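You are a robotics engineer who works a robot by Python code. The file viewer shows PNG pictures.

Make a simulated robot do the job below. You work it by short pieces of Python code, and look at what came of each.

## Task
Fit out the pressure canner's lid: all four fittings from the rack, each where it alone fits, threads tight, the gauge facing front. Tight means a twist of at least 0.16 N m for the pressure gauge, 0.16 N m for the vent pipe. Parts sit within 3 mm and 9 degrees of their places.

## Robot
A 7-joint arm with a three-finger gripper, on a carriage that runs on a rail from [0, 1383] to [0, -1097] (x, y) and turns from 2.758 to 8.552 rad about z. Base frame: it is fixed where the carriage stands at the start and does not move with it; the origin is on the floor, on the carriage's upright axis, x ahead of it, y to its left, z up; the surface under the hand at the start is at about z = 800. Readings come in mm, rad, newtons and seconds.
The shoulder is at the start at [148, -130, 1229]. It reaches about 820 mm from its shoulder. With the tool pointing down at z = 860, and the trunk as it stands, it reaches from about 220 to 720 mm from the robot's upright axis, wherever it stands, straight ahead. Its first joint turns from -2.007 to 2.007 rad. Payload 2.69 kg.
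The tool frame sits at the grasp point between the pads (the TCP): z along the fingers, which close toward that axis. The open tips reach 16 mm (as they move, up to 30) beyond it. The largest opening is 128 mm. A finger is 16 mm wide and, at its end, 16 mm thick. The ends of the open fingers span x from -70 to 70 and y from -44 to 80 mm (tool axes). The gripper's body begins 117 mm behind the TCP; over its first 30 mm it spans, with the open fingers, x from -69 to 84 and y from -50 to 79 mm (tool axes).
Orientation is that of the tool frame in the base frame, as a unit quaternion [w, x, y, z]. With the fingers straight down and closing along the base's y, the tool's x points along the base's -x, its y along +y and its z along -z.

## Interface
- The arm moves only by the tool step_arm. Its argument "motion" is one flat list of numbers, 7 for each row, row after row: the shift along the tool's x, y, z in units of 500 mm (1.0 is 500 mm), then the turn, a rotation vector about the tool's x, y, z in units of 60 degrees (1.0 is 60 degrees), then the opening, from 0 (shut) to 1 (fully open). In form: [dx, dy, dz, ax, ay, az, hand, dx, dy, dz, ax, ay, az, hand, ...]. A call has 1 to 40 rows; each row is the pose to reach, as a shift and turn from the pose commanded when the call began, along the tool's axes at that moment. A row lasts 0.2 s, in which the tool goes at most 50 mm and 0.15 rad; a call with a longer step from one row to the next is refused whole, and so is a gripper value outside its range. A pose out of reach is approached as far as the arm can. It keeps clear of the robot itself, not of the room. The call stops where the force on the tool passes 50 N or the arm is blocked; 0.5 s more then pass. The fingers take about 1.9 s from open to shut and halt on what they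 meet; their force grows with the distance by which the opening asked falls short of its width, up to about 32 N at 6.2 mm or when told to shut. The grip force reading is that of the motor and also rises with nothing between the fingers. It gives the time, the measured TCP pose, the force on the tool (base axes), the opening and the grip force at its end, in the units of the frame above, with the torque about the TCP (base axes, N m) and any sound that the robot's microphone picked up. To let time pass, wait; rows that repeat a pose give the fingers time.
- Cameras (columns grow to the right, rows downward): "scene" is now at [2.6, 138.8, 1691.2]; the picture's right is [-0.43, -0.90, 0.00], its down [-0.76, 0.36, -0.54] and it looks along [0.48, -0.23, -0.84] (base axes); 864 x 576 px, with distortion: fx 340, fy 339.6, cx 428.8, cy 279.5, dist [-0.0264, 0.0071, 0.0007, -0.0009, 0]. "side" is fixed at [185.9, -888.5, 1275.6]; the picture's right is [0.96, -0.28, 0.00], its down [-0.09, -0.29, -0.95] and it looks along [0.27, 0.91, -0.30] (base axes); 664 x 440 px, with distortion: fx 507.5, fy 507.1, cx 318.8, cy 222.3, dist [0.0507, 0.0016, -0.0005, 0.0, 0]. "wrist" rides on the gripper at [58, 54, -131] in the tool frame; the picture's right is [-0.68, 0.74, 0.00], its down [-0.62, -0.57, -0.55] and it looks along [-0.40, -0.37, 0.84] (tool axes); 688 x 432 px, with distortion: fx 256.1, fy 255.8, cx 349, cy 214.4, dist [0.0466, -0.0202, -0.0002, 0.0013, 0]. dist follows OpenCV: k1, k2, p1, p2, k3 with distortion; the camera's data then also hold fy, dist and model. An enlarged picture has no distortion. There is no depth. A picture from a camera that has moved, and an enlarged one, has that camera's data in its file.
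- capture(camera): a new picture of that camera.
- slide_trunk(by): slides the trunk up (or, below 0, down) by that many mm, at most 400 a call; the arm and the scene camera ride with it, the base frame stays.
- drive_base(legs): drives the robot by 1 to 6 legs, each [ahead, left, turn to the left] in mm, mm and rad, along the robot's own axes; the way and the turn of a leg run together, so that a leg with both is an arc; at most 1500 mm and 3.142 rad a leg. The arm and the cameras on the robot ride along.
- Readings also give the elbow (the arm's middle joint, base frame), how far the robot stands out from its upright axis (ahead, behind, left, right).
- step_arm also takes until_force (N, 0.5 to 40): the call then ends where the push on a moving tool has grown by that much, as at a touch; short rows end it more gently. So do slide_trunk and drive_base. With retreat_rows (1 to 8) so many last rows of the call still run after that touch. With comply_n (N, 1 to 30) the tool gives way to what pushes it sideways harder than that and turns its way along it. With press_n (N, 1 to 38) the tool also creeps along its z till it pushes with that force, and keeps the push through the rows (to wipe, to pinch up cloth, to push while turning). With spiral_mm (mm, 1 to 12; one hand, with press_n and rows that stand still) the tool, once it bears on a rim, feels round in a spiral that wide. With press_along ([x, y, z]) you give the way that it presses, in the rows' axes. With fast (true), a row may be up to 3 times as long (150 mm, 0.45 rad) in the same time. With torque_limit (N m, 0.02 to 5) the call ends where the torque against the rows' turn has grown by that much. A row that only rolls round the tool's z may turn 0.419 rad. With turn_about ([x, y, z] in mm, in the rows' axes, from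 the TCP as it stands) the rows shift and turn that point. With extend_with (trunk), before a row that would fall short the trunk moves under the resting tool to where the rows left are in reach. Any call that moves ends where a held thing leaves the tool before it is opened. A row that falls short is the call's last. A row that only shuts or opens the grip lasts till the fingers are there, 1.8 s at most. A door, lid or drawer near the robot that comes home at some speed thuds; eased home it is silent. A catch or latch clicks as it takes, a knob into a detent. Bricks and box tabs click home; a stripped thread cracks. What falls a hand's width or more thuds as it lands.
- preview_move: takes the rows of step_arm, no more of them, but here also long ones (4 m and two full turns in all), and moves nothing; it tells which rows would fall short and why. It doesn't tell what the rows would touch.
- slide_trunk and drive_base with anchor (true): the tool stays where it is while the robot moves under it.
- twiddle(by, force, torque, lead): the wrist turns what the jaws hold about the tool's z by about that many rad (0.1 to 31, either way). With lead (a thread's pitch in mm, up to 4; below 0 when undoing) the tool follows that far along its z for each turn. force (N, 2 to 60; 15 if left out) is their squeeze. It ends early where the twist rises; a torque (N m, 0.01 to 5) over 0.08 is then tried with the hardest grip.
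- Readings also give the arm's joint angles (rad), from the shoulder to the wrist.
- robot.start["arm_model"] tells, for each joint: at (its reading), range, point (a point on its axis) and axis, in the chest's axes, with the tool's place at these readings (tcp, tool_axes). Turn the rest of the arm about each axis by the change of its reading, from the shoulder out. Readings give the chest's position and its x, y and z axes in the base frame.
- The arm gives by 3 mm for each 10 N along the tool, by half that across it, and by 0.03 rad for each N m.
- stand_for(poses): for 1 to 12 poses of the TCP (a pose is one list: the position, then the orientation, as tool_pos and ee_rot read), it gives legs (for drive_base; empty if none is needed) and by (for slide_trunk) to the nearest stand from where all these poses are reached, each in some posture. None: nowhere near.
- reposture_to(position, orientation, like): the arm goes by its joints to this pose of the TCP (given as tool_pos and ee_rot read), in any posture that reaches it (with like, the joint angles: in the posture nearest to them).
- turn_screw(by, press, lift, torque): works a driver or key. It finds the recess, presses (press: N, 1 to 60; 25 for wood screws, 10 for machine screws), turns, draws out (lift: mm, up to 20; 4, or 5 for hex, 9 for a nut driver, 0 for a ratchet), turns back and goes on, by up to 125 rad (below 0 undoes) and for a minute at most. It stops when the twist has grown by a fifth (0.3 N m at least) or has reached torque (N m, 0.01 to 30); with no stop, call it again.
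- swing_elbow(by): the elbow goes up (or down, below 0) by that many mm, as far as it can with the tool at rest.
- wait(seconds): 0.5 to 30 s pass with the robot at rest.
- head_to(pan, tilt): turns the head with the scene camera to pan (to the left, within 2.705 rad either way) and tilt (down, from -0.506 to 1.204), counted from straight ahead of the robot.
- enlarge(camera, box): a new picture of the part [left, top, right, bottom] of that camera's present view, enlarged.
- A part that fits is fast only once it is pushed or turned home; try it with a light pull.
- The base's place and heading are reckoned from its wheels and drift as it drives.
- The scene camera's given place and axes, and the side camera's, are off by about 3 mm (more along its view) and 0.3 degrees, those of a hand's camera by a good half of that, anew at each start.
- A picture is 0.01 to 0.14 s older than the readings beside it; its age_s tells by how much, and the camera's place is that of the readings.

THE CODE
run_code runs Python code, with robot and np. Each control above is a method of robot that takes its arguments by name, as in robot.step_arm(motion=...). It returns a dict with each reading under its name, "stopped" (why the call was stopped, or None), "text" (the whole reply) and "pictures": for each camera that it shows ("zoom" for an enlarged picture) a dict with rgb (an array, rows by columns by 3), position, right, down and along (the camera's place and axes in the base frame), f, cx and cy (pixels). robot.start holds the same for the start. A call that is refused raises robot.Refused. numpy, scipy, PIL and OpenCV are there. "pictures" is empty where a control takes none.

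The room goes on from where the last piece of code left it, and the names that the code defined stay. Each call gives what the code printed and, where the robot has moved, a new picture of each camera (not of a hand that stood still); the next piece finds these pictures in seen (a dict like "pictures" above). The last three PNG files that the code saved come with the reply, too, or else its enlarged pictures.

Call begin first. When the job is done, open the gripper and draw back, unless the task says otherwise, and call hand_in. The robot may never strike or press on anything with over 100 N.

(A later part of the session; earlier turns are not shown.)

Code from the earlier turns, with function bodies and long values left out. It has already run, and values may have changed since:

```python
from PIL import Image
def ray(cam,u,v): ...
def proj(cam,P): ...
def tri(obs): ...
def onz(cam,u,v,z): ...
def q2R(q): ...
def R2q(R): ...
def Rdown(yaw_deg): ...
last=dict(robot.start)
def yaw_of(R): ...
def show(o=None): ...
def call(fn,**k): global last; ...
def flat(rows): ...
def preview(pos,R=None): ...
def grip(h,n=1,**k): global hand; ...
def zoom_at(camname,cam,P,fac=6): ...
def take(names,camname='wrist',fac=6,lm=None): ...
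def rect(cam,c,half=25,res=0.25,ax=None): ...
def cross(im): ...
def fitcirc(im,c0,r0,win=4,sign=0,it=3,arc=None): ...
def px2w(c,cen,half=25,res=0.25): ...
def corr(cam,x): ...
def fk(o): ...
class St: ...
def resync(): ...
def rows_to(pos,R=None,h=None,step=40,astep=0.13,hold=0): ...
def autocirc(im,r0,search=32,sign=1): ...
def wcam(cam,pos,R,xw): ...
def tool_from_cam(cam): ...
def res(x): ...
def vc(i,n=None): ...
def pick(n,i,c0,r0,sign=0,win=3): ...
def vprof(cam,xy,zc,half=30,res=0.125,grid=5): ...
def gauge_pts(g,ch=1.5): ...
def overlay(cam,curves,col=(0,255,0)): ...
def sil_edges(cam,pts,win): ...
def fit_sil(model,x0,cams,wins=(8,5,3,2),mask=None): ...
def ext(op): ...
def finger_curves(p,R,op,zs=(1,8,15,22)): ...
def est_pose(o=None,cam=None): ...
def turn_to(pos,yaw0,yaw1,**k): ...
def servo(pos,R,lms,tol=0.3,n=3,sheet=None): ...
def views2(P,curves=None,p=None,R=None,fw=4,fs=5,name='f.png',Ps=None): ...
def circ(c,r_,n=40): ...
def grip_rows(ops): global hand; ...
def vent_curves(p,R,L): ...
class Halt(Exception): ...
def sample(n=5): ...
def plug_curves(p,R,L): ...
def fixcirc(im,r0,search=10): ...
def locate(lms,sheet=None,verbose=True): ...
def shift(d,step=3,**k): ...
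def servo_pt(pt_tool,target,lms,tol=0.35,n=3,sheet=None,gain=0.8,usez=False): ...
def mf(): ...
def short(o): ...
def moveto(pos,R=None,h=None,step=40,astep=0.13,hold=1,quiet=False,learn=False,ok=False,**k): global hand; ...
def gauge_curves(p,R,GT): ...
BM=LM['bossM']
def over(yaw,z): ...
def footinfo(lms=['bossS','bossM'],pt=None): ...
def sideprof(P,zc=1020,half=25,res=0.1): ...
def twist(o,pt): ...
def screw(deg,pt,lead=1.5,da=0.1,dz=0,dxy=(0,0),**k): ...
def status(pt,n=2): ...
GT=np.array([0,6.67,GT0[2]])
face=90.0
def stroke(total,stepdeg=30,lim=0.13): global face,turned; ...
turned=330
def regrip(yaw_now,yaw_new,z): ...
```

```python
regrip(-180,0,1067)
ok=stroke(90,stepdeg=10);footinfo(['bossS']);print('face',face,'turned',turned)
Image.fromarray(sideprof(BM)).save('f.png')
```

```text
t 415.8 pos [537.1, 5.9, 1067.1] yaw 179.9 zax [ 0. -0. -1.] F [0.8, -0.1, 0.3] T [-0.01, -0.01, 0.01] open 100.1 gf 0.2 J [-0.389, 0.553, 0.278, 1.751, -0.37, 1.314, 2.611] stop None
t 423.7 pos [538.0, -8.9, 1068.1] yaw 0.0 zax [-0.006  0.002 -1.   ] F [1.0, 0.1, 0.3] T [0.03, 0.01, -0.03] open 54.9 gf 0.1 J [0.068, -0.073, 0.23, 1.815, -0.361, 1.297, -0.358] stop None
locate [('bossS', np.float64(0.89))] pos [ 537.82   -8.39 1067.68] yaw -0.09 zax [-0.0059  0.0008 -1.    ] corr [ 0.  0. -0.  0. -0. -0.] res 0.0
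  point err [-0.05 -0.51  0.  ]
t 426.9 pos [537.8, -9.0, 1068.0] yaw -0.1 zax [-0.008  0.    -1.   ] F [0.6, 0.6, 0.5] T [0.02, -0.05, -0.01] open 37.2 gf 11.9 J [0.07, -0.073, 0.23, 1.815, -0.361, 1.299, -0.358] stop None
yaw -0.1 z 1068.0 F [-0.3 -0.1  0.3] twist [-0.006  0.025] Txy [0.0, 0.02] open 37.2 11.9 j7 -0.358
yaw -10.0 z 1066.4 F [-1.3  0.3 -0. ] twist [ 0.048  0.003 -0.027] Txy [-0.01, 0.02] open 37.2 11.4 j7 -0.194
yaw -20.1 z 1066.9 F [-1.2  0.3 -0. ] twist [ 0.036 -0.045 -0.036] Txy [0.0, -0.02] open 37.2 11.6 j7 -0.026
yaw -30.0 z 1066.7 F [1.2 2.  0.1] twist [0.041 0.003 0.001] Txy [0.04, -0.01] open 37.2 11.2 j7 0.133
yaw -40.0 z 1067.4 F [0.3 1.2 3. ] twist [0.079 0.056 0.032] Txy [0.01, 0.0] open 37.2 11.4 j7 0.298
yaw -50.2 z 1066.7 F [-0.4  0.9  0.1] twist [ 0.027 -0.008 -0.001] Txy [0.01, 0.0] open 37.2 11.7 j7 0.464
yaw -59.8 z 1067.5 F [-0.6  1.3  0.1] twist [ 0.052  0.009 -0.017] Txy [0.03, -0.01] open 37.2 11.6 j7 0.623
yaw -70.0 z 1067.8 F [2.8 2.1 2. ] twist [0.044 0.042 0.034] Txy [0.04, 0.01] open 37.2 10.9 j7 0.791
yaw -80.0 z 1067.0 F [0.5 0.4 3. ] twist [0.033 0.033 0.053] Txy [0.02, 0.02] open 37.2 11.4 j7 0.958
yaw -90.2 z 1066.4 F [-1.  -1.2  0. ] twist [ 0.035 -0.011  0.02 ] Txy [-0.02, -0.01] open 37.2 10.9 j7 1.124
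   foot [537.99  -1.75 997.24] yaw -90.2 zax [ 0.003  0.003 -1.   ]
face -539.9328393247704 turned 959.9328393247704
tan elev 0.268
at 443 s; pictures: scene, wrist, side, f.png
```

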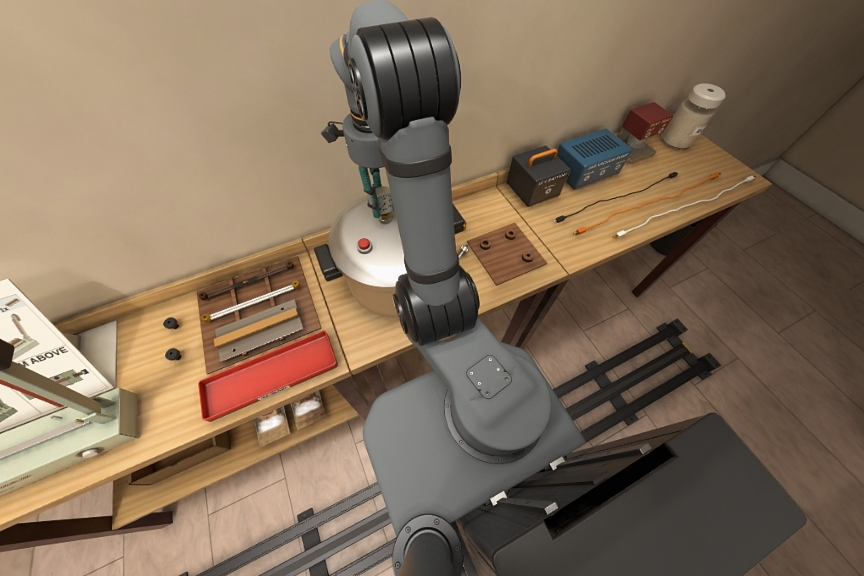

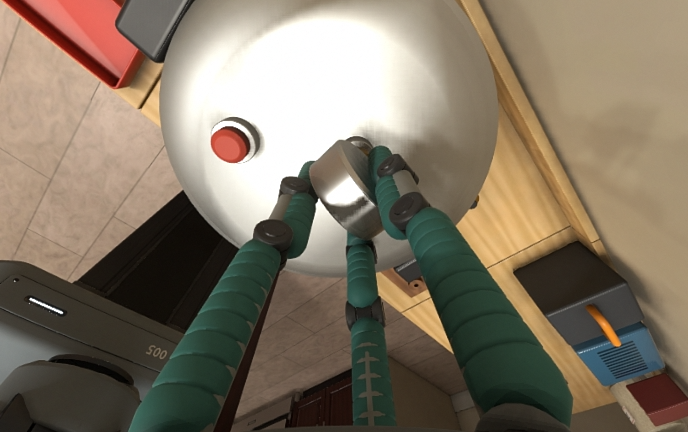

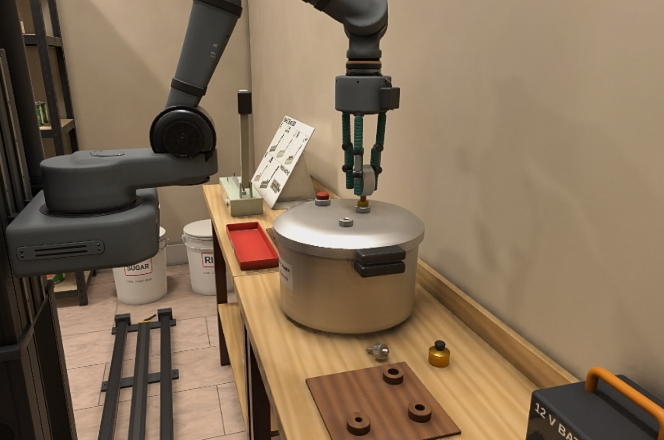

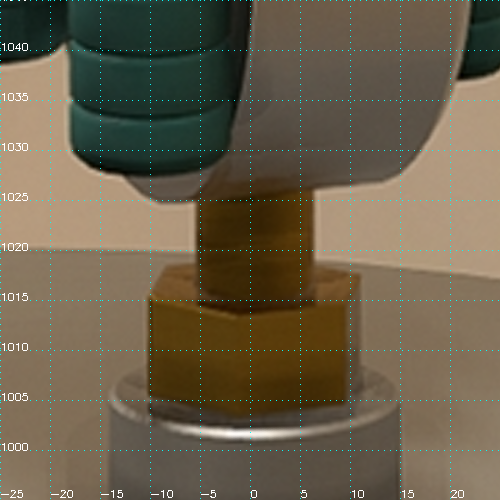

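```python
ok=stroke(90,stepdeg=10);footinfo(['bossS']);print('face',face,'turned',turned)
Image.fromarray(sideprof(BM,1012,20,0.07)).save('f.png')
```

```text
yaw -90.2 z 1066.4 F [-1.2 -1.5  0.8] twist [ 0.02  -0.053] Txy [-0.05, 0.0] open 37.2 11.0 j7 1.124
yaw -100.1 z 1066.9 F [-0.2 -0.3 -0. ] twist [-0.     0.005 -0.005] Txy [0.02, 0.0] open 37.2 11.1 j7 1.288
yaw -110.1 z 1066.8 F [ 2.4 -1.2  0.2] twist [0.08  0.019 0.016] Txy [-0.03, -0.01] open 37.2 11.3 j7 1.454
yaw -120.1 z 1066.2 F [0.2 0.4 0.1] twist [ 0.011 -0.017  0.005] Txy [0.01, -0.01] open 37.2 11.4 j7 1.616
yaw -130.1 z 1067.1 F [0.3 0.2 0. ] twist [ 0.046 -0.008  0.018] Txy [-0.01, -0.01] open 37.2 11.2 j7 1.78
yaw -140.4 z 1066.5 F [-1.2  0.8  2.5] twist [0.021 0.025 0.012] Txy [-0.03, 0.04] open 37.2 11.3 j7 1.95
yaw -150.1 z 1068.0 F [-0.3  0.2  0.2] twist [0.026 0.01  0.019] Txy [-0.03, -0.04] open 37.2 11.0 j7 2.11
yaw -160.1 z 1066.6 F [0.1 0.6 0.2] twist [ 0.07   0.003 -0.007] Txy [-0.01, -0.03] open 37.2 11.2 j7 2.274
yaw -170.1 z 1067.0 F [-1.6  1.6 -0.2] twist [ 0.035  0.001 -0.035] Txy [0.01, 0.01] open 37.2 11.2 j7 2.435
yaw -179.9 z 1067.6 F [1.1 0.7 3. ] twist [0.022 0.027 0.053] Txy [0.06, 0.04] open 37.2 10.8 j7 2.595
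   foot [537.9   -2.06 997.73] yaw -179.9 zax [-0.002  0.005 -1.   ]
face -629.6564534757201 turned 1049.6564534757204
tan elev 0.276
at 460 s; pictures: scene, wrist, side, f.png
```

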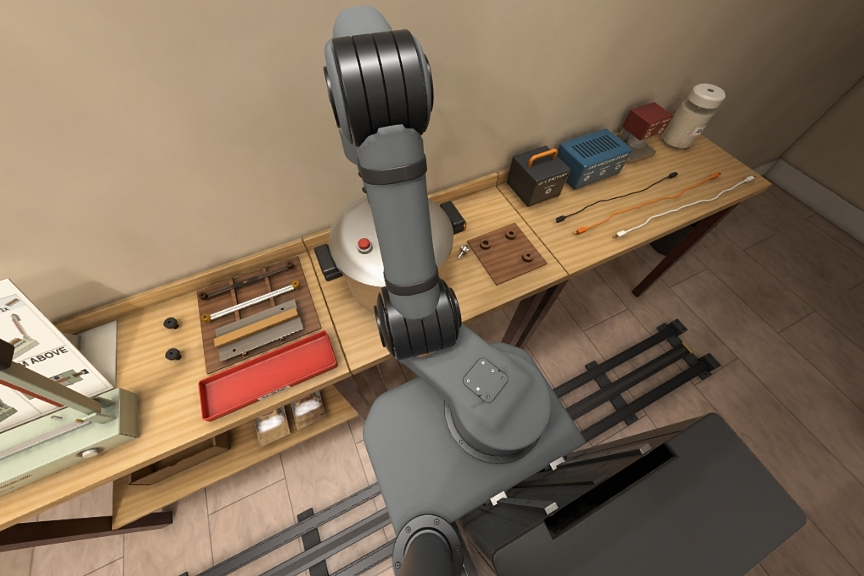

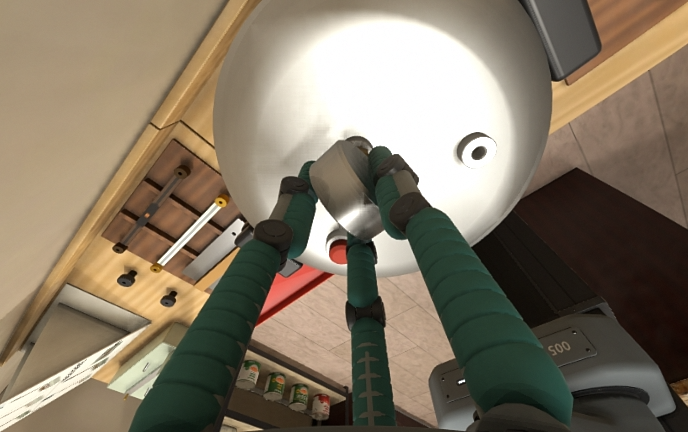

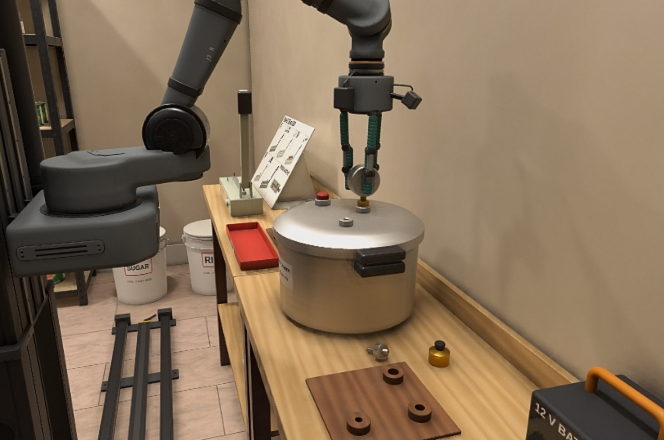

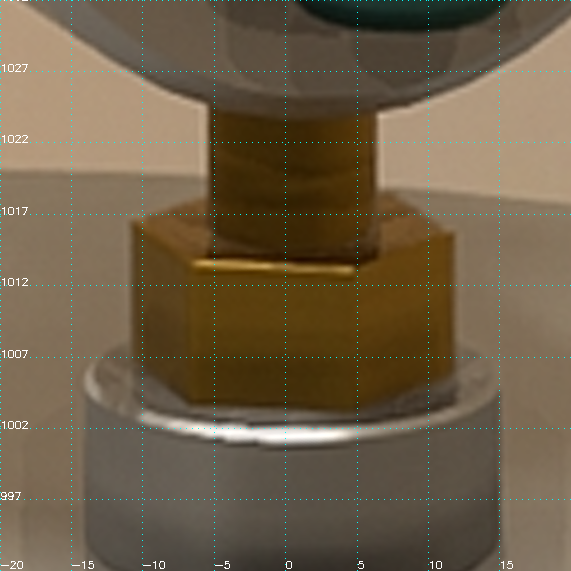

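```python
regrip(-180,0,1066)
ok=stroke(180,stepdeg=12);footinfo(['bossS']);print('face',face,'turned',turned)
Image.fromarray(sideprof(BM,1012,20,0.07)).save('f.png')
```

```text
t 462.0 pos [538.6, 3.6, 1065.5] yaw -179.9 zax [-0.002  0.004 -1.   ] F [-1.0, 0.1, -0.1] T [0.01, -0.01, 0.0] open 99.7 gf 0.1 J [-0.398, 0.571, 0.284, 1.742, -0.365, 1.316, 2.597] stop None
t 470.2 pos [537.0, -8.8, 1065.6] yaw 0.1 zax [-0.004  0.002 -1.   ] F [0.3, 0.0, -0.8] T [0.01, 0.03, 0.02] open 54.7 gf 0.2 J [0.091, -0.108, 0.229, 1.822, -0.361, 1.292, -0.344] stop None
locate [('bossS', np.float64(0.9))] pos [ 536.76   -8.19 1066.54] yaw 0.10 zax [-0.0047  0.0001 -1.    ] corr [-0.3  0.4 -0.2  0.3  0.  -0.4] res 0.2
  point err [ 1.02 -0.7   0.  ]
locate [('bossS', np.float64(0.89))] pos [ 537.61   -8.7  1066.36] yaw 0.14 zax [-0.0048  0.0004 -1.    ] corr [ 0.1 -0.6  0.3 -0.4  0.1  0.3] res 0.2
  point err [ 0.18 -0.19  0.  ]
t 474.4 pos [537.1, -9.3, 1066.3] yaw -0.2 zax [-0.006  0.    -1.   ] F [-0.7, -3.1, -0.4] T [0.02, 0.0, 0.0] open 37.3 gf 10.6 J [0.089, -0.106, 0.232, 1.817, -0.363, 1.295, -0.339] stop None
yaw -0.2 z 1066.3 F [-1.5 -2.3  0.5] twist [-0.005  0.04 ] Txy [-0.02, 0.01] open 37.3 10.4 j7 -0.339
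yaw -11.8 z 1066.3 F [-1.4  0.4  0.1] twist [0.111 0.115 0.12 ] Txy [0.02, 0.02] open 37.3 10.4 j7 -0.15
rise; face -641.2474209825626
   foot [537.15  -2.63 996.64] yaw -11.8 zax [-0.003 -0.    -1.   ]
face -641.2474209825626 turned 1061.2474209825627
tan elev 0.276
at 477 s; pictures: scene, wrist, side, f.png
```

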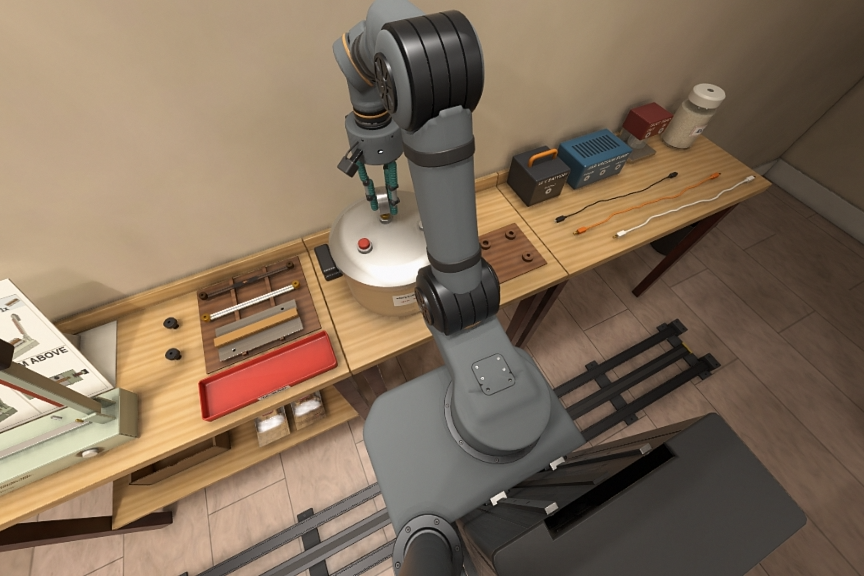

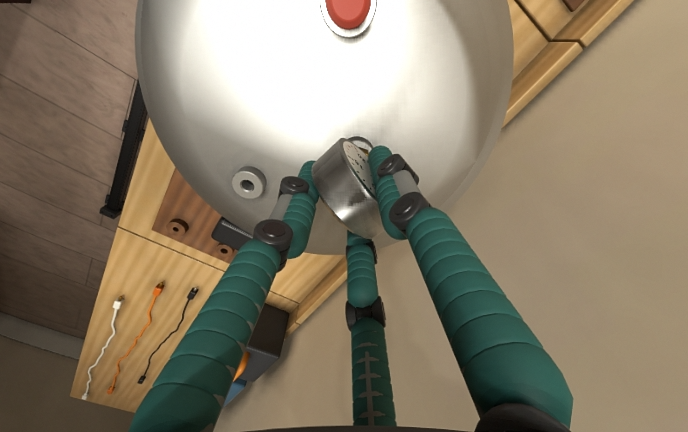

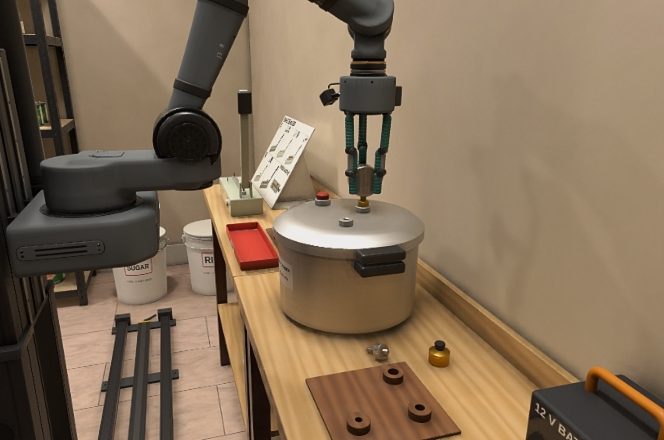

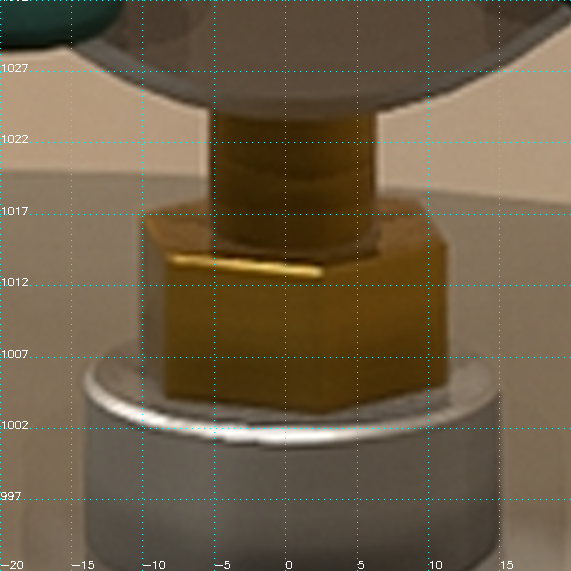

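```python
def probe(steps,d=2,stop=0.24):
    global face,turned
    F,tw=status(GT,1)
    for k in range(steps):
        y0=yaw_of(q2R(last['ee_rot']))
        o=screw(d,GT,dxy=F[:2]*0.08,dz=np.clip((0.5-F[2])*0.2,-.5,.5));F,tw=status(GT,4)
        dd=(y0-yaw_of(q2R(last['ee_rot']))+90)%360-90;face-=dd;turned+=dd
        print('     face %.1f twist %.3f'%(face%360,tw))
        if tw>stop or o['stopped']: break
probe(5,2,0.2)
```

```text
yaw -11.8 z 1066.3 F [-1.2  0.3  0.2] twist [0.12  0.117] Txy [0.01, 0.01] open 37.3 9.8 j7 -0.15
yaw -13.6 z 1066.3 F [-2.8  0.5  0. ] twist [0.181 0.18  0.204 0.15  0.112] Txy [0.03, 0.02] open 37.3 9.6 j7 -0.124
     face 77.0 twist 0.165
yaw -15.7 z 1066.3 F [-2.3  0.5  0.2] twist [0.176 0.159 0.202 0.192 0.161] Txy [0.09, 0.03] open 37.3 9.5 j7 -0.084
     face 74.8 twist 0.178
yaw -17.7 z 1066.2 F [-0.5 -0.  -0. ] twist [0.199 0.173 0.193 0.206 0.186] Txy [0.04, 0.03] open 37.3 9.8 j7 -0.054
     face 72.9 twist 0.192
yaw -19.5 z 1066.1 F [-0.2  0.1  0.1] twist [0.257 0.218 0.21  0.249 0.187] Txy [0.01, 0.02] open 37.3 9.6 j7 -0.026
     face 71.1 twist 0.224
at 488 s; pictures: scene, wrist, side
```

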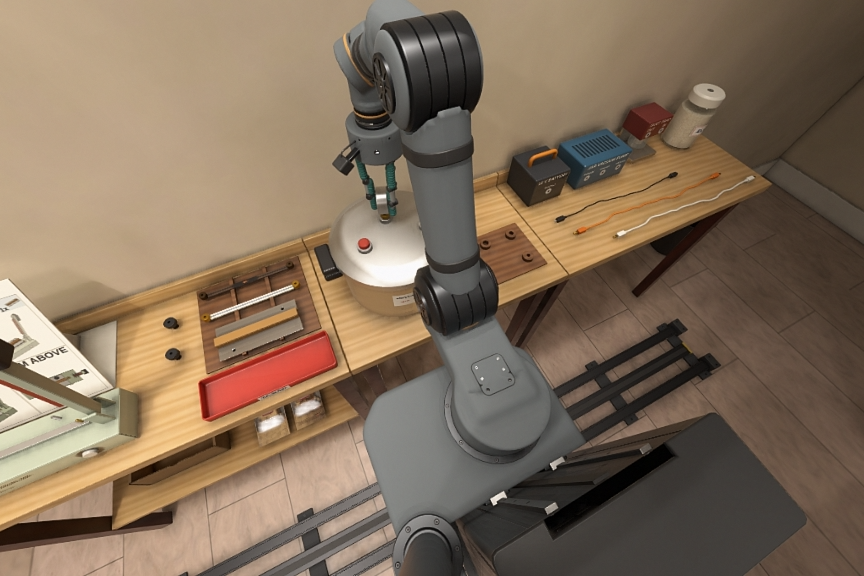

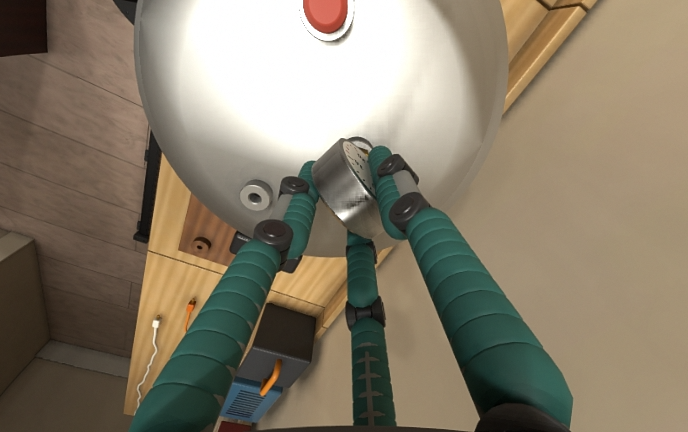

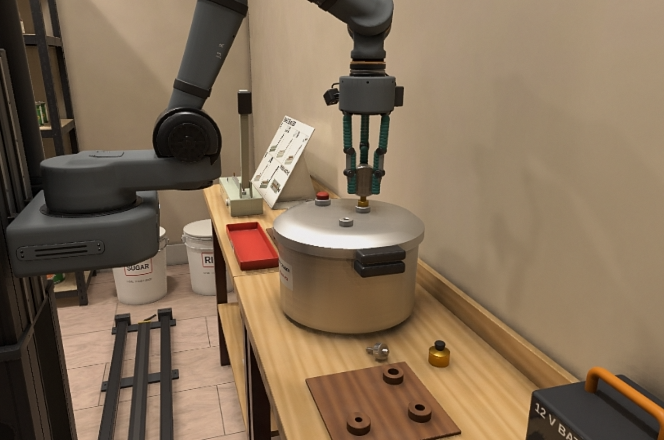

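```python
def unstroke(total,stepdeg=45,pull=-2.0,verbose=True):
    global face,turned
    F,tw=status(GT,1);done=0
    while done<total-0.5:
        d=min(stepdeg,total-done);y0=yaw_of(q2R(last['ee_rot']))
        o=screw(-d,GT,torque_limit=0.6,dxy=F[:2]*0.08,dz=np.clip((pull-F[2])*0.2,-.6,.6));F,tw=status(GT,1)
        dd=(y0-yaw_of(q2R(last['ee_rot']))+180)%360-180
        done-=dd;face-=dd;turned+=dd
        if o['stopped']: print('stopped; face',face);return False
    return True
unstroke(15,5,0.0)
unstroke(154.5,40,-1.0);print('face',face%360,'turned',turned)
```

```text
yaw -19.5 z 1066.1 F [-0.5 -0.3  0.3] twist [0.187 0.234] Txy [0.02, 0.03] open 37.3 9.6 j7 -0.026
yaw -15.4 z 1066.1 F [-1.6  0.5  0.2] twist [-0.195 -0.208] Txy [0.12, 0.12] open 37.3 10.0 j7 -0.094
yaw -10.3 z 1066.3 F [-0.3  0.5 -0.3] twist [-0.082 -0.148] Txy [0.02, -0.02] open 37.3 9.8 j7 -0.178
yaw -5.4 z 1066.4 F [ 1.  -0.2 -0.1] twist [-0.081 -0.033] Txy [0.0, 0.04] open 37.3 9.8 j7 -0.258
yaw -4.5 z 1066.5 F [-1.1 -0.1 -3.1] twist [-0.081 -0.078] Txy [0.0, -0.02] open 37.3 9.9 j7 -0.274
yaw -4.5 z 1066.5 F [-1.3 -0.4 -3.7] twist [-0.078 -0.096] Txy [-0.01, -0.03] open 37.3 9.8 j7 -0.274
yaw 35.9 z 1066.1 F [-0.7 -1.9  0.2] twist [-0.056  0.02 ] Txy [-0.03, -0.01] open 37.3 10.1 j7 -0.934
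yaw 75.9 z 1066.0 F [-1.1 -2.1  2.8] twist [0.037 0.005] Txy [0.01, 0.0] open 37.3 9.6 j7 -1.585
yaw 116.1 z 1067.0 F [ 2.  -1.3  0.3] twist [-0.031  0.023] Txy [-0.02, 0.02] open 37.3 10.2 j7 -2.246
yaw 149.9 z 1066.7 F [ 1.4 -0.4  0.6] twist [ 0.011 -0.033] Txy [-0.02, -0.01] open 37.3 9.4 j7 -2.801
face 240.44415165350614 turned 899.5558483464945
at 503 s; pictures: scene, wrist, side
```

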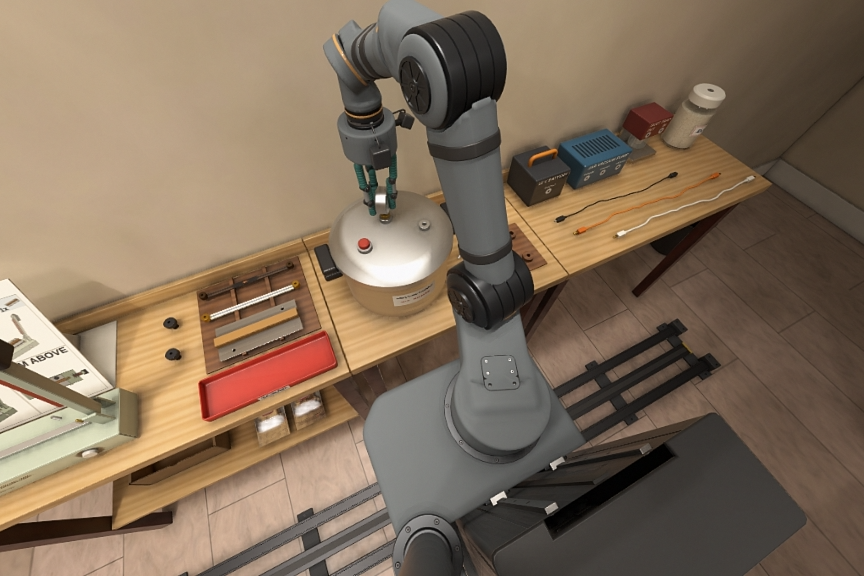

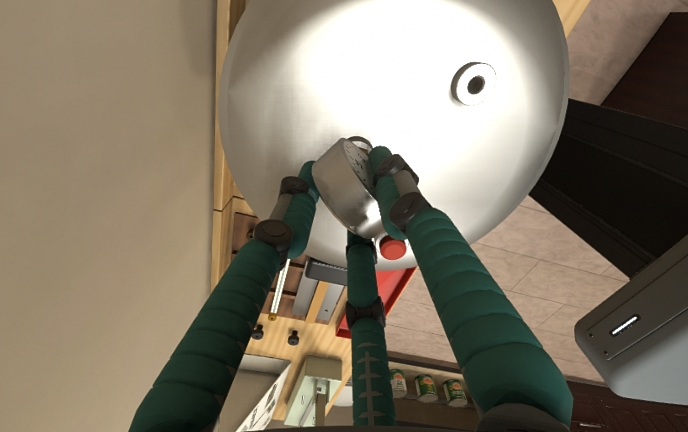

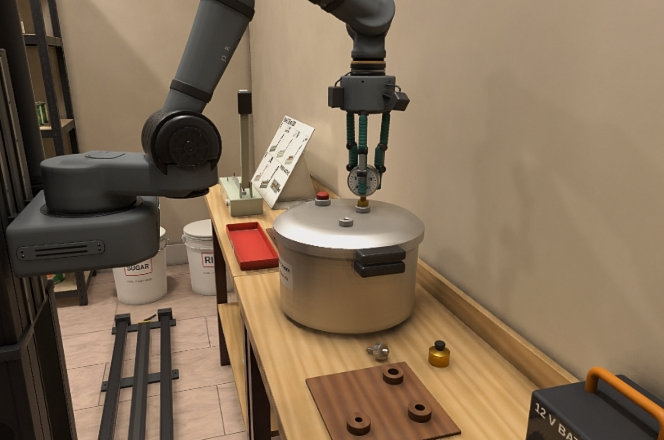

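```python
import io,contextlib
def quietly(fn,*a,**k):
    b=io.StringIO()
    try:
        with contextlib.redirect_stdout(b): r_=fn(*a,**k)
    except Exception:
        print(b.getvalue());raise
    L=b.getvalue().strip().split('\n');print(L[-1]);return r_,L
for k in range(4):
    quietly(regrip,150,-30,1067.5+0.75*k)
    ok,L=quietly(unstroke,180,45,-1.0);print('face',round(face%360,1),'turned',round(turned,1),ok)
    if not ok: print('\n'.join(L));break
Image.fromarray(sideprof(BM,1012,20,0.07)).save('f.png')
```

```text
t 519.0 pos [534.6, -8.2, 1068.6] yaw -29.9 zax [-0.002 -0.001 -1.   ] F [-2.2, -2.6, -0.2] T [-0.17, 0.02, -0.02] open 37.2 gf 13.1 J [0.017, -0.005, 0.216, 1.833, -0.363, 1.288, 0.154] stop None
yaw 150.2 z 1068.5 F [-4.  -0.6  0.2] twist [-0.021 -0.026] Txy [-0.05, 0.04] open 37.2 10.1 j7 -2.813
face 60.6 turned 719.4 True
t 545.1 pos [533.7, -8.7, 1068.6] yaw -30.1 zax [ 0.  0. -1.] F [0.5, -0.1, -0.2] T [0.02, -0.05, 0.02] open 37.4 gf 10.2 J [0.024, -0.01, 0.209, 1.84, -0.358, 1.285, 0.155] stop None
yaw 150.0 z 1067.6 F [ 2.5 -1.6 -2.2] twist [-0.04  -0.046] Txy [-0.02, -0.04] open 37.4 9.8 j7 -2.806
face 240.7 turned 539.3 True
t 571.6 pos [535.3, -8.8, 1069.4] yaw -29.9 zax [-0.001  0.002 -1.   ] F [0.9, -0.1, -0.5] T [-0.01, 0.0, 0.01] open 36.9 gf 11.8 J [0.03, -0.016, 0.213, 1.834, -0.358, 1.288, 0.147] stop None
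yaw 150.0 z 1069.1 F [-0.3  2.5 -2.7] twist [-0.058 -0.022] Txy [0.02, -0.05] open 36.9 12.0 j7 -2.806
face 60.6 turned 359.4 True
t 597.0 pos [533.3, -8.5, 1069.5] yaw -30.0 zax [ 0.  0. -1.] F [1.5, 1.2, 0.1] T [0.13, -0.08, 0.03] open 36.8 gf 11.7 J [0.031, -0.019, 0.208, 1.84, -0.36, 1.288, 0.154] stop None
yaw 150.0 z 1069.1 F [ 3.4  1.9 -2.8] twist [-0.037 -0.018] Txy [-0.1, -0.22] open 37.0 11.2 j7 -2.806
face 240.6 turned 179.4 True
tan elev 0.276
at 608 s; pictures: scene, wrist, side, f.png
```

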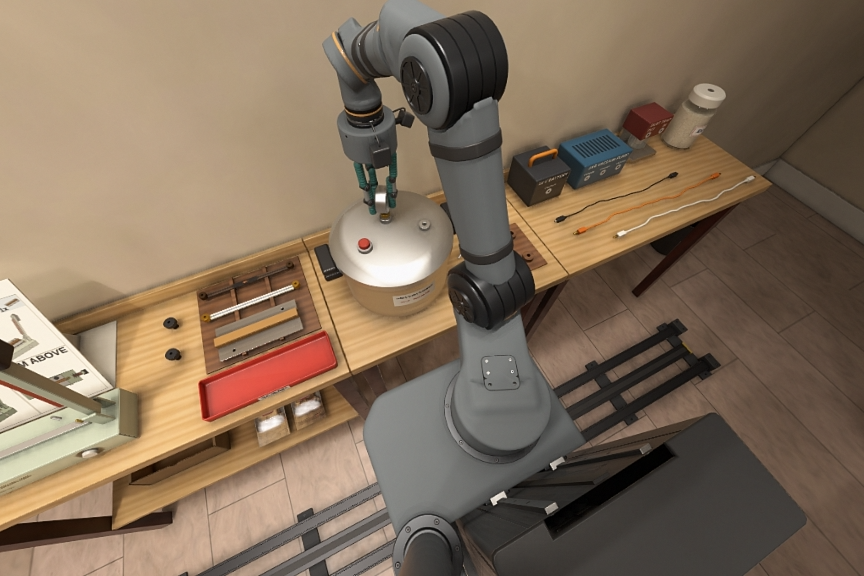

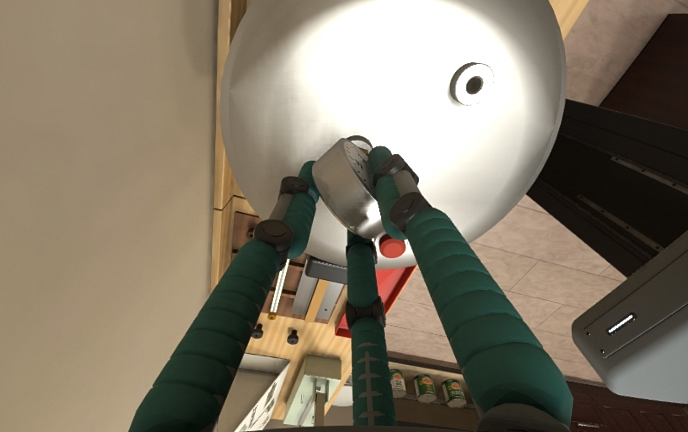

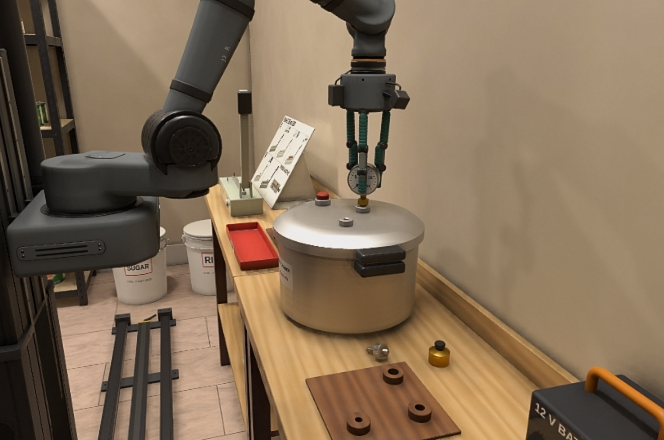

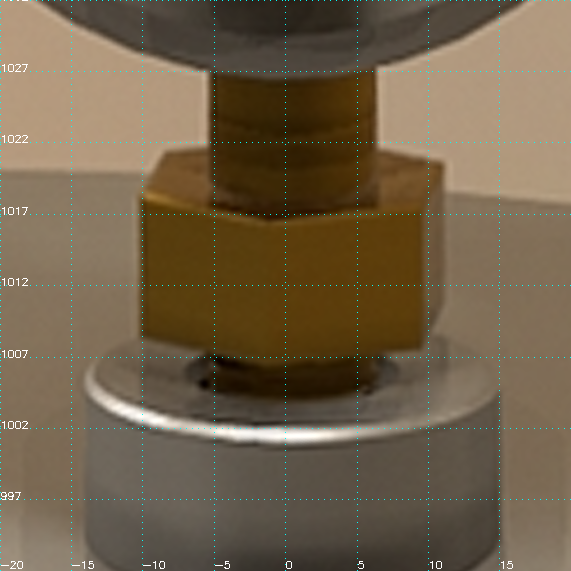

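```python
quietly(regrip,150,-30,1070)
quietly(unstroke,30,30,-1.0)
quietly(regrip,0,-180,1070.5)
p,R=footinfo(['bossS']);zgrip=p[2];tgrip=turned
GT[2]=zgrip-(1001.39-1.5*turned/360);print('GT',GT)
unstroke(120,40,-3.0)
for k in range(10):
    ok,L=quietly(unstroke,15,15,-4.0);p,R=footinfo(['bossS']);print('face',round(face%360,1),'turned',round(turned,1))
    if p[2]-GT[2]>1003.0 or not ok: break
Image.fromarray(sideprof(BM,1012,20,0.07)).save('f.png')
```

```text
t 623.5 pos [535.0, -8.4, 1070.0] yaw -30.1 zax [-0.004 -0.001 -1.   ] F [0.0, 0.6, 0.4] T [0.06, 0.01, 0.0] open 37.1 gf 10.1 J [0.031, -0.023, 0.215, 1.822, -0.367, 1.307, 0.152] stop None
yaw -0.0 z 1071.0 F [-0.  -2.3  0.1] twist [0.002 0.01 ] Txy [0.01, 0.01] open 37.1 9.9 j7 -0.339
t 642.7 pos [539.0, 4.4, 1068.9] yaw -179.9 zax [-0.002 -0.002 -1.   ] F [0.8, 0.6, 0.0] T [-0.01, -0.01, 0.01] open 37.2 gf 11.7 J [-0.37, 0.525, 0.271, 1.747, -0.375, 1.326, 2.615] stop None
   foot [ 537.79   -2.31 1000.29] yaw -180.0 zax [-0.002 -0.002 -1.   ]
GT [ 0.         6.67      68.7819176]
yaw -179.9 z 1068.9 F [-0.3  0.  -0.1] twist [ 0.005 -0.019] Txy [-0.01, -0.02] open 37.2 11.6 j7 2.615
yaw -139.8 z 1069.6 F [-0.3  2.1 -3.2] twist [-0.014  0.008] Txy [0.02, -0.06] open 37.2 11.7 j7 1.951
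yaw -99.7 z 1069.9 F [-2.2  1.8 -2.5] twist [-0.025 -0.029] Txy [-0.04, -0.03] open 37.2 11.4 j7 1.286
yaw -59.8 z 1070.4 F [-1.8  1.9 -2.7] twist [-0.059 -0.037] Txy [-0.01, -0.02] open 37.2 11.3 j7 0.627
yaw -45.2 z 1070.1 F [-0.5  2.6 -5.5] twist [-0.092  0.024] Txy [0.11, 0.07] open 37.2 11.0 j7 0.386
   foot [ 537.87   -2.68 1001.8 ] yaw -45.2 zax [ 0.     0.002 -1.   ]
face 45.4 turned 14.6
yaw -30.3 z 1070.5 F [-0.8 -0.1 -3.4] twist [-0.048  0.049] Txy [-0.02, -0.03] open 37.2 11.9 j7 0.143
   foot [ 537.71   -2.02 1001.55] yaw -30.2 zax [-0.002 -0.    -1.   ]
face 60.3 turned -0.3
yaw -15.1 z 1072.3 F [ 0.2 -0.1 -1. ] twist [-0.017  0.003] Txy [0.02, 0.01] open 37.2 11.3 j7 -0.105
   foot [ 537.15   -2.31 1003.15] yaw -15.1 zax [-0.001 -0.001 -1.   ]
face 75.5 turned -15.5
tan elev 0.276
at 656 s; pictures: scene, wrist, side, f.png
```

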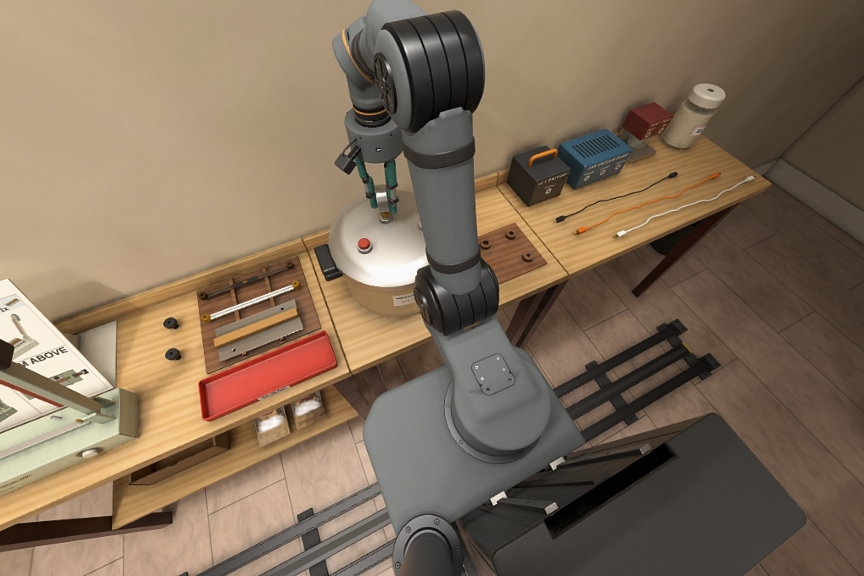

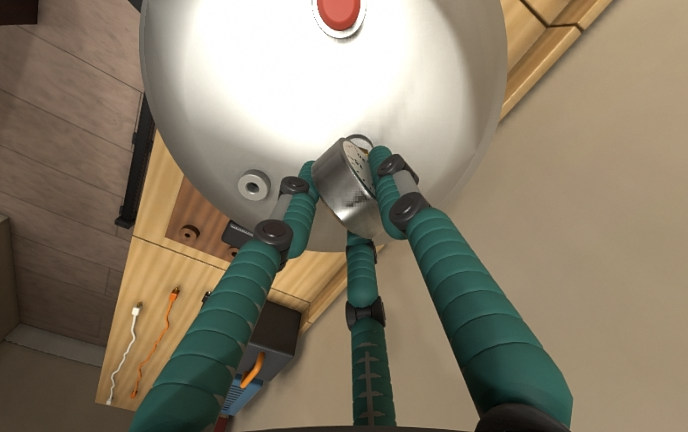

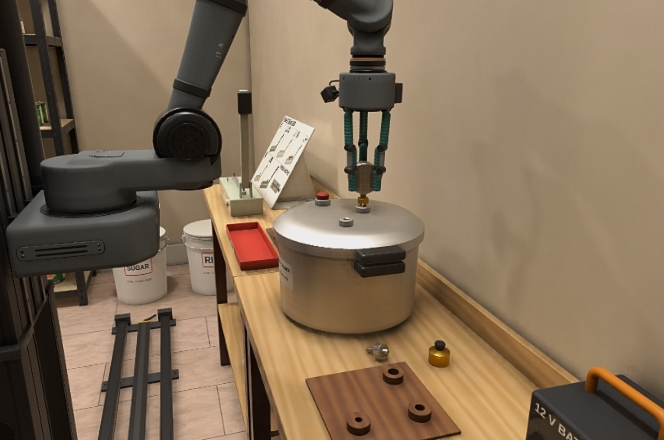

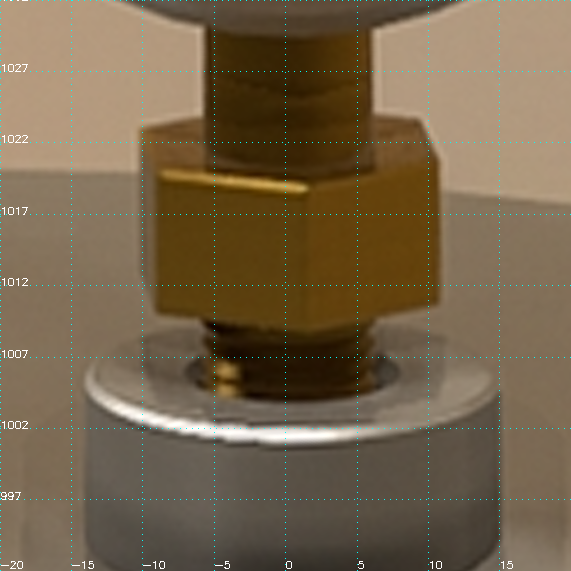

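```python
shift([0,0,7],step=1.5);mf()
resync()
moveto(*over(81.5,1079),astep=0.1,quiet=True,learn=True)
p,R,cam=servo_pt(GT,BM,['bossS'],tol=0.45,n=3)
a=sideprof(BM)
shift([0,0,-(p[2]-GT[2]-1007.7)],step=2);mf();footinfo(['bossS'])
o=shift([0,0,-12],step=0.8,until_force=3.5);mf();p,R=footinfo(['bossS'])
Image.fromarray(np.hstack([a,sideprof(BM)])).save('f.png')
```

```text
['mean force: [-0.29, 0.02, -1.18]'] T [-0.01, -0.01, 0.0] pos [534.3, -9.0, 1077.6] open 37.2 10.9
locate [('bossS', np.float64(0.66))] pos [ 545.28   -3.27 1080.7 ] yaw 81.42 zax [-0.0019  0.0001 -1.    ] corr [-0.1 -0.1  0.  -0.1  0.1 -0. ] res 0.1
  point err [-0.82  0.05  0.  ]
locate [('bossS', np.float64(0.67))] pos [ 544.62   -2.94 1079.31] yaw 81.41 zax [-0.0027 -0.0011 -1.    ] corr [-0.4 -0.7  0.1 -0.4  0.3  0.1] res 0.3
  point err [-0.11 -0.21  0.  ]
tan elev 0.268
    ['mean force: [-0.02, -0.01, -0.92]'] T [-0.03, 0.02, -0.02] pos [544.6, -2.4, 1077.9] open 37.2 11.2
   foot [ 538.05   -1.94 1008.54] yaw 81.4 zax [-0.002 -0.001 -1.   ]
["stopped in row 10: the force on the tool changed by as much as was asked; the commanded pose now lies on the row's line, as far along as the tool got"]
    ['mean force: [0.17, -1.12, -1.76]'] T [-0.1, 0.04, 0.01] pos [544.6, -4.1, 1070.6] open 36.8 11.1
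   foot [ 537.16   -2.55 1002.01] yaw 81.5 zax [-0.004 -0.002 -1.   ]
tan elev 0.268
at 669 s; pictures: scene, wrist, side, f.png
```

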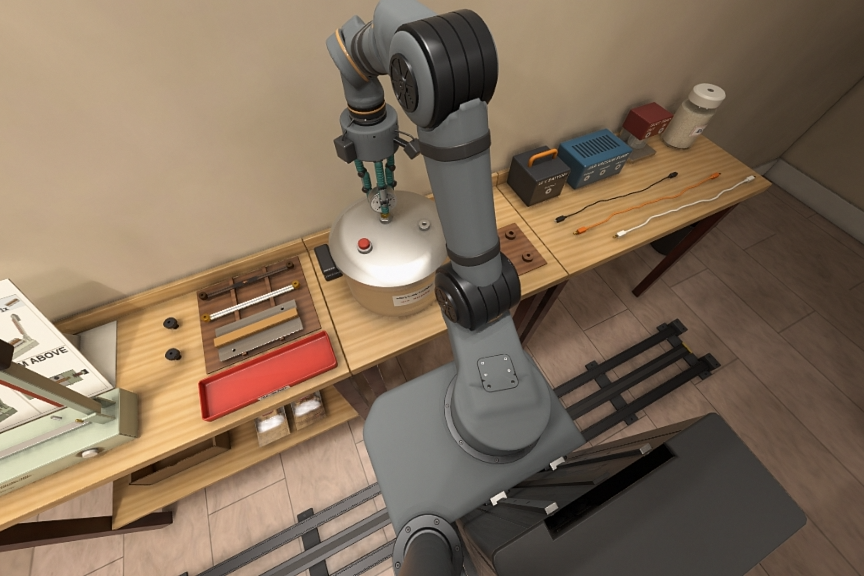

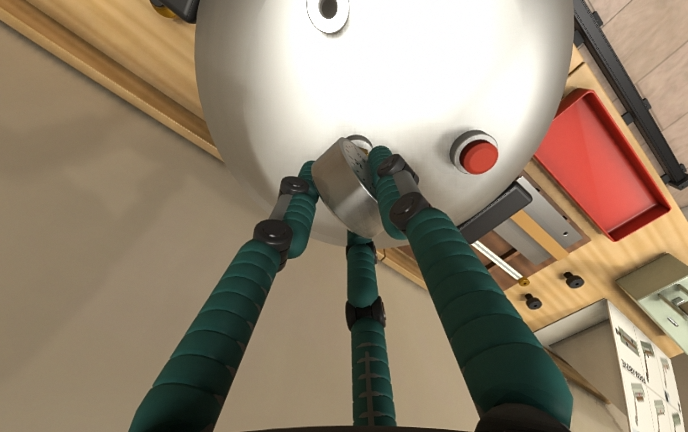

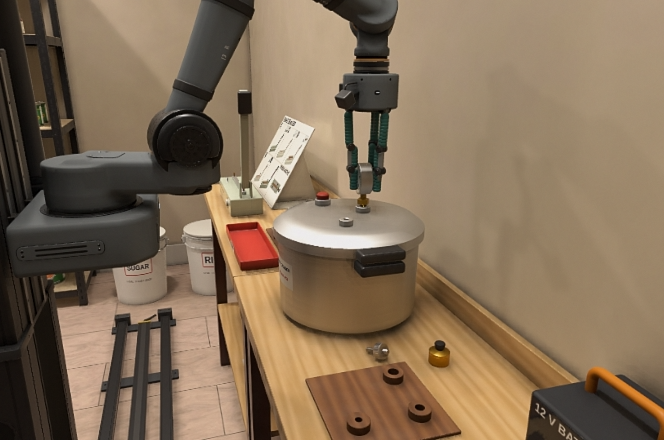

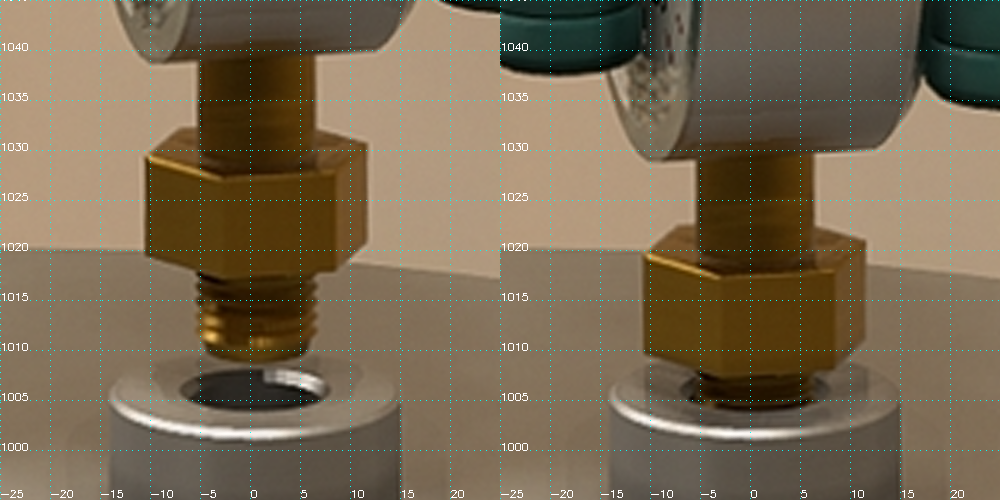

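```python
for k in range(4):
    shift([0,0,-1.0]);F,tw=status(GT)
    if F[2]>1.5: break
y0=yaw_of(q2R(last['ee_rot']));print('start yaw',y0);face=y0+90;turned=0
for d in [30,30,30,40,40,40,y0+180-210]:
    ya=yaw_of(q2R(last['ee_rot']))
    o=screw(d,GT,torque_limit=0.2,dxy=F[:2]*0.08,dz=np.clip((2-F[2])*0.2,-.5,.5));F,tw=status(GT)
    dd=(ya-yaw_of(q2R(last['ee_rot']))+90)%360-90;face-=dd;turned+=dd
    if o['stopped']: break
footinfo(['bossS']);print('face',face,'turned',turned)
shift([0,0,2.0],step=0.6);F,tw=status(GT);footinfo(['bossS'])
shift([0,0,-np.clip(-F[2]*0.28,0,2)]);F,tw=status(GT)
Image.fromarray(sideprof(BM)).save('f.png')
```

```text
yaw 81.5 z 1070.6 F [ 1.1 -2.8  0.1] twist [-0.012 -0.017 -0.003] Txy [-0.07, 0.07] open 37.1 12.0 j7 -1.681
yaw 81.5 z 1070.6 F [ 0.2 -0.7  5. ] twist [ 0.009  0.006 -0.017] Txy [-0.07, 0.14] open 36.9 11.9 j7 -1.682
start yaw 81.4885486422774
yaw 51.6 z 1070.9 F [-0.2 -1.4  2.6] twist [ 0.056 -0.     0.028] Txy [0.02, 0.01] open 36.9 11.5 j7 -1.194
yaw 21.6 z 1069.3 F [-0.6 -1.2  2.5] twist [0.054 0.006 0.037] Txy [-0.07, 0.05] open 37.2 11.6 j7 -0.703
yaw -8.5 z 1070.8 F [-0.7 -2.4  2.8] twist [0.067 0.026 0.059] Txy [-0.01, 0.01] open 37.2 11.6 j7 -0.211
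yaw -48.5 z 1069.9 F [-0.2 -0.1  3. ] twist [0.03  0.032 0.017] Txy [0.02, 0.01] open 37.2 11.6 j7 0.443
yaw -88.7 z 1070.6 F [-0.8 -1.   3. ] twist [0.056 0.044 0.038] Txy [0.01, 0.02] open 37.2 11.5 j7 1.108
yaw -128.4 z 1070.0 F [ 1.   1.1 -0. ] twist [ 0.019 -0.044 -0.059] Txy [0.04, -0.01] open 36.9 11.3 j7 1.763
yaw 179.8 z 1068.3 F [1.  0.7 3.3] twist [-0.005  0.034  0.021] Txy [-0.01, 0.02] open 37.3 11.8 j7 2.616
   foot [ 537.76   -2.35 1000.55] yaw 179.8 zax [ 0.003 -0.    -1.   ]
face -90.22918372920435 turned 261.71773237148176
yaw 179.9 z 1068.3 F [-0.6  0.1 -2.8] twist [-0.052 -0.035  0.01 ] Txy [-0.03, -0.01] open 37.3 11.3 j7 2.615
   foot [ 537.72   -2.28 1000.57] yaw 179.8 zax [ 0.002 -0.001 -1.   ]
yaw 179.9 z 1068.3 F [-0.2  0.  -0.1] twist [-0.057 -0.026 -0.003] Txy [-0.01, 0.03] open 37.3 11.5 j7 2.615
tan elev 0.268
at 695 s; pictures: scene, wrist, side, f.png
```

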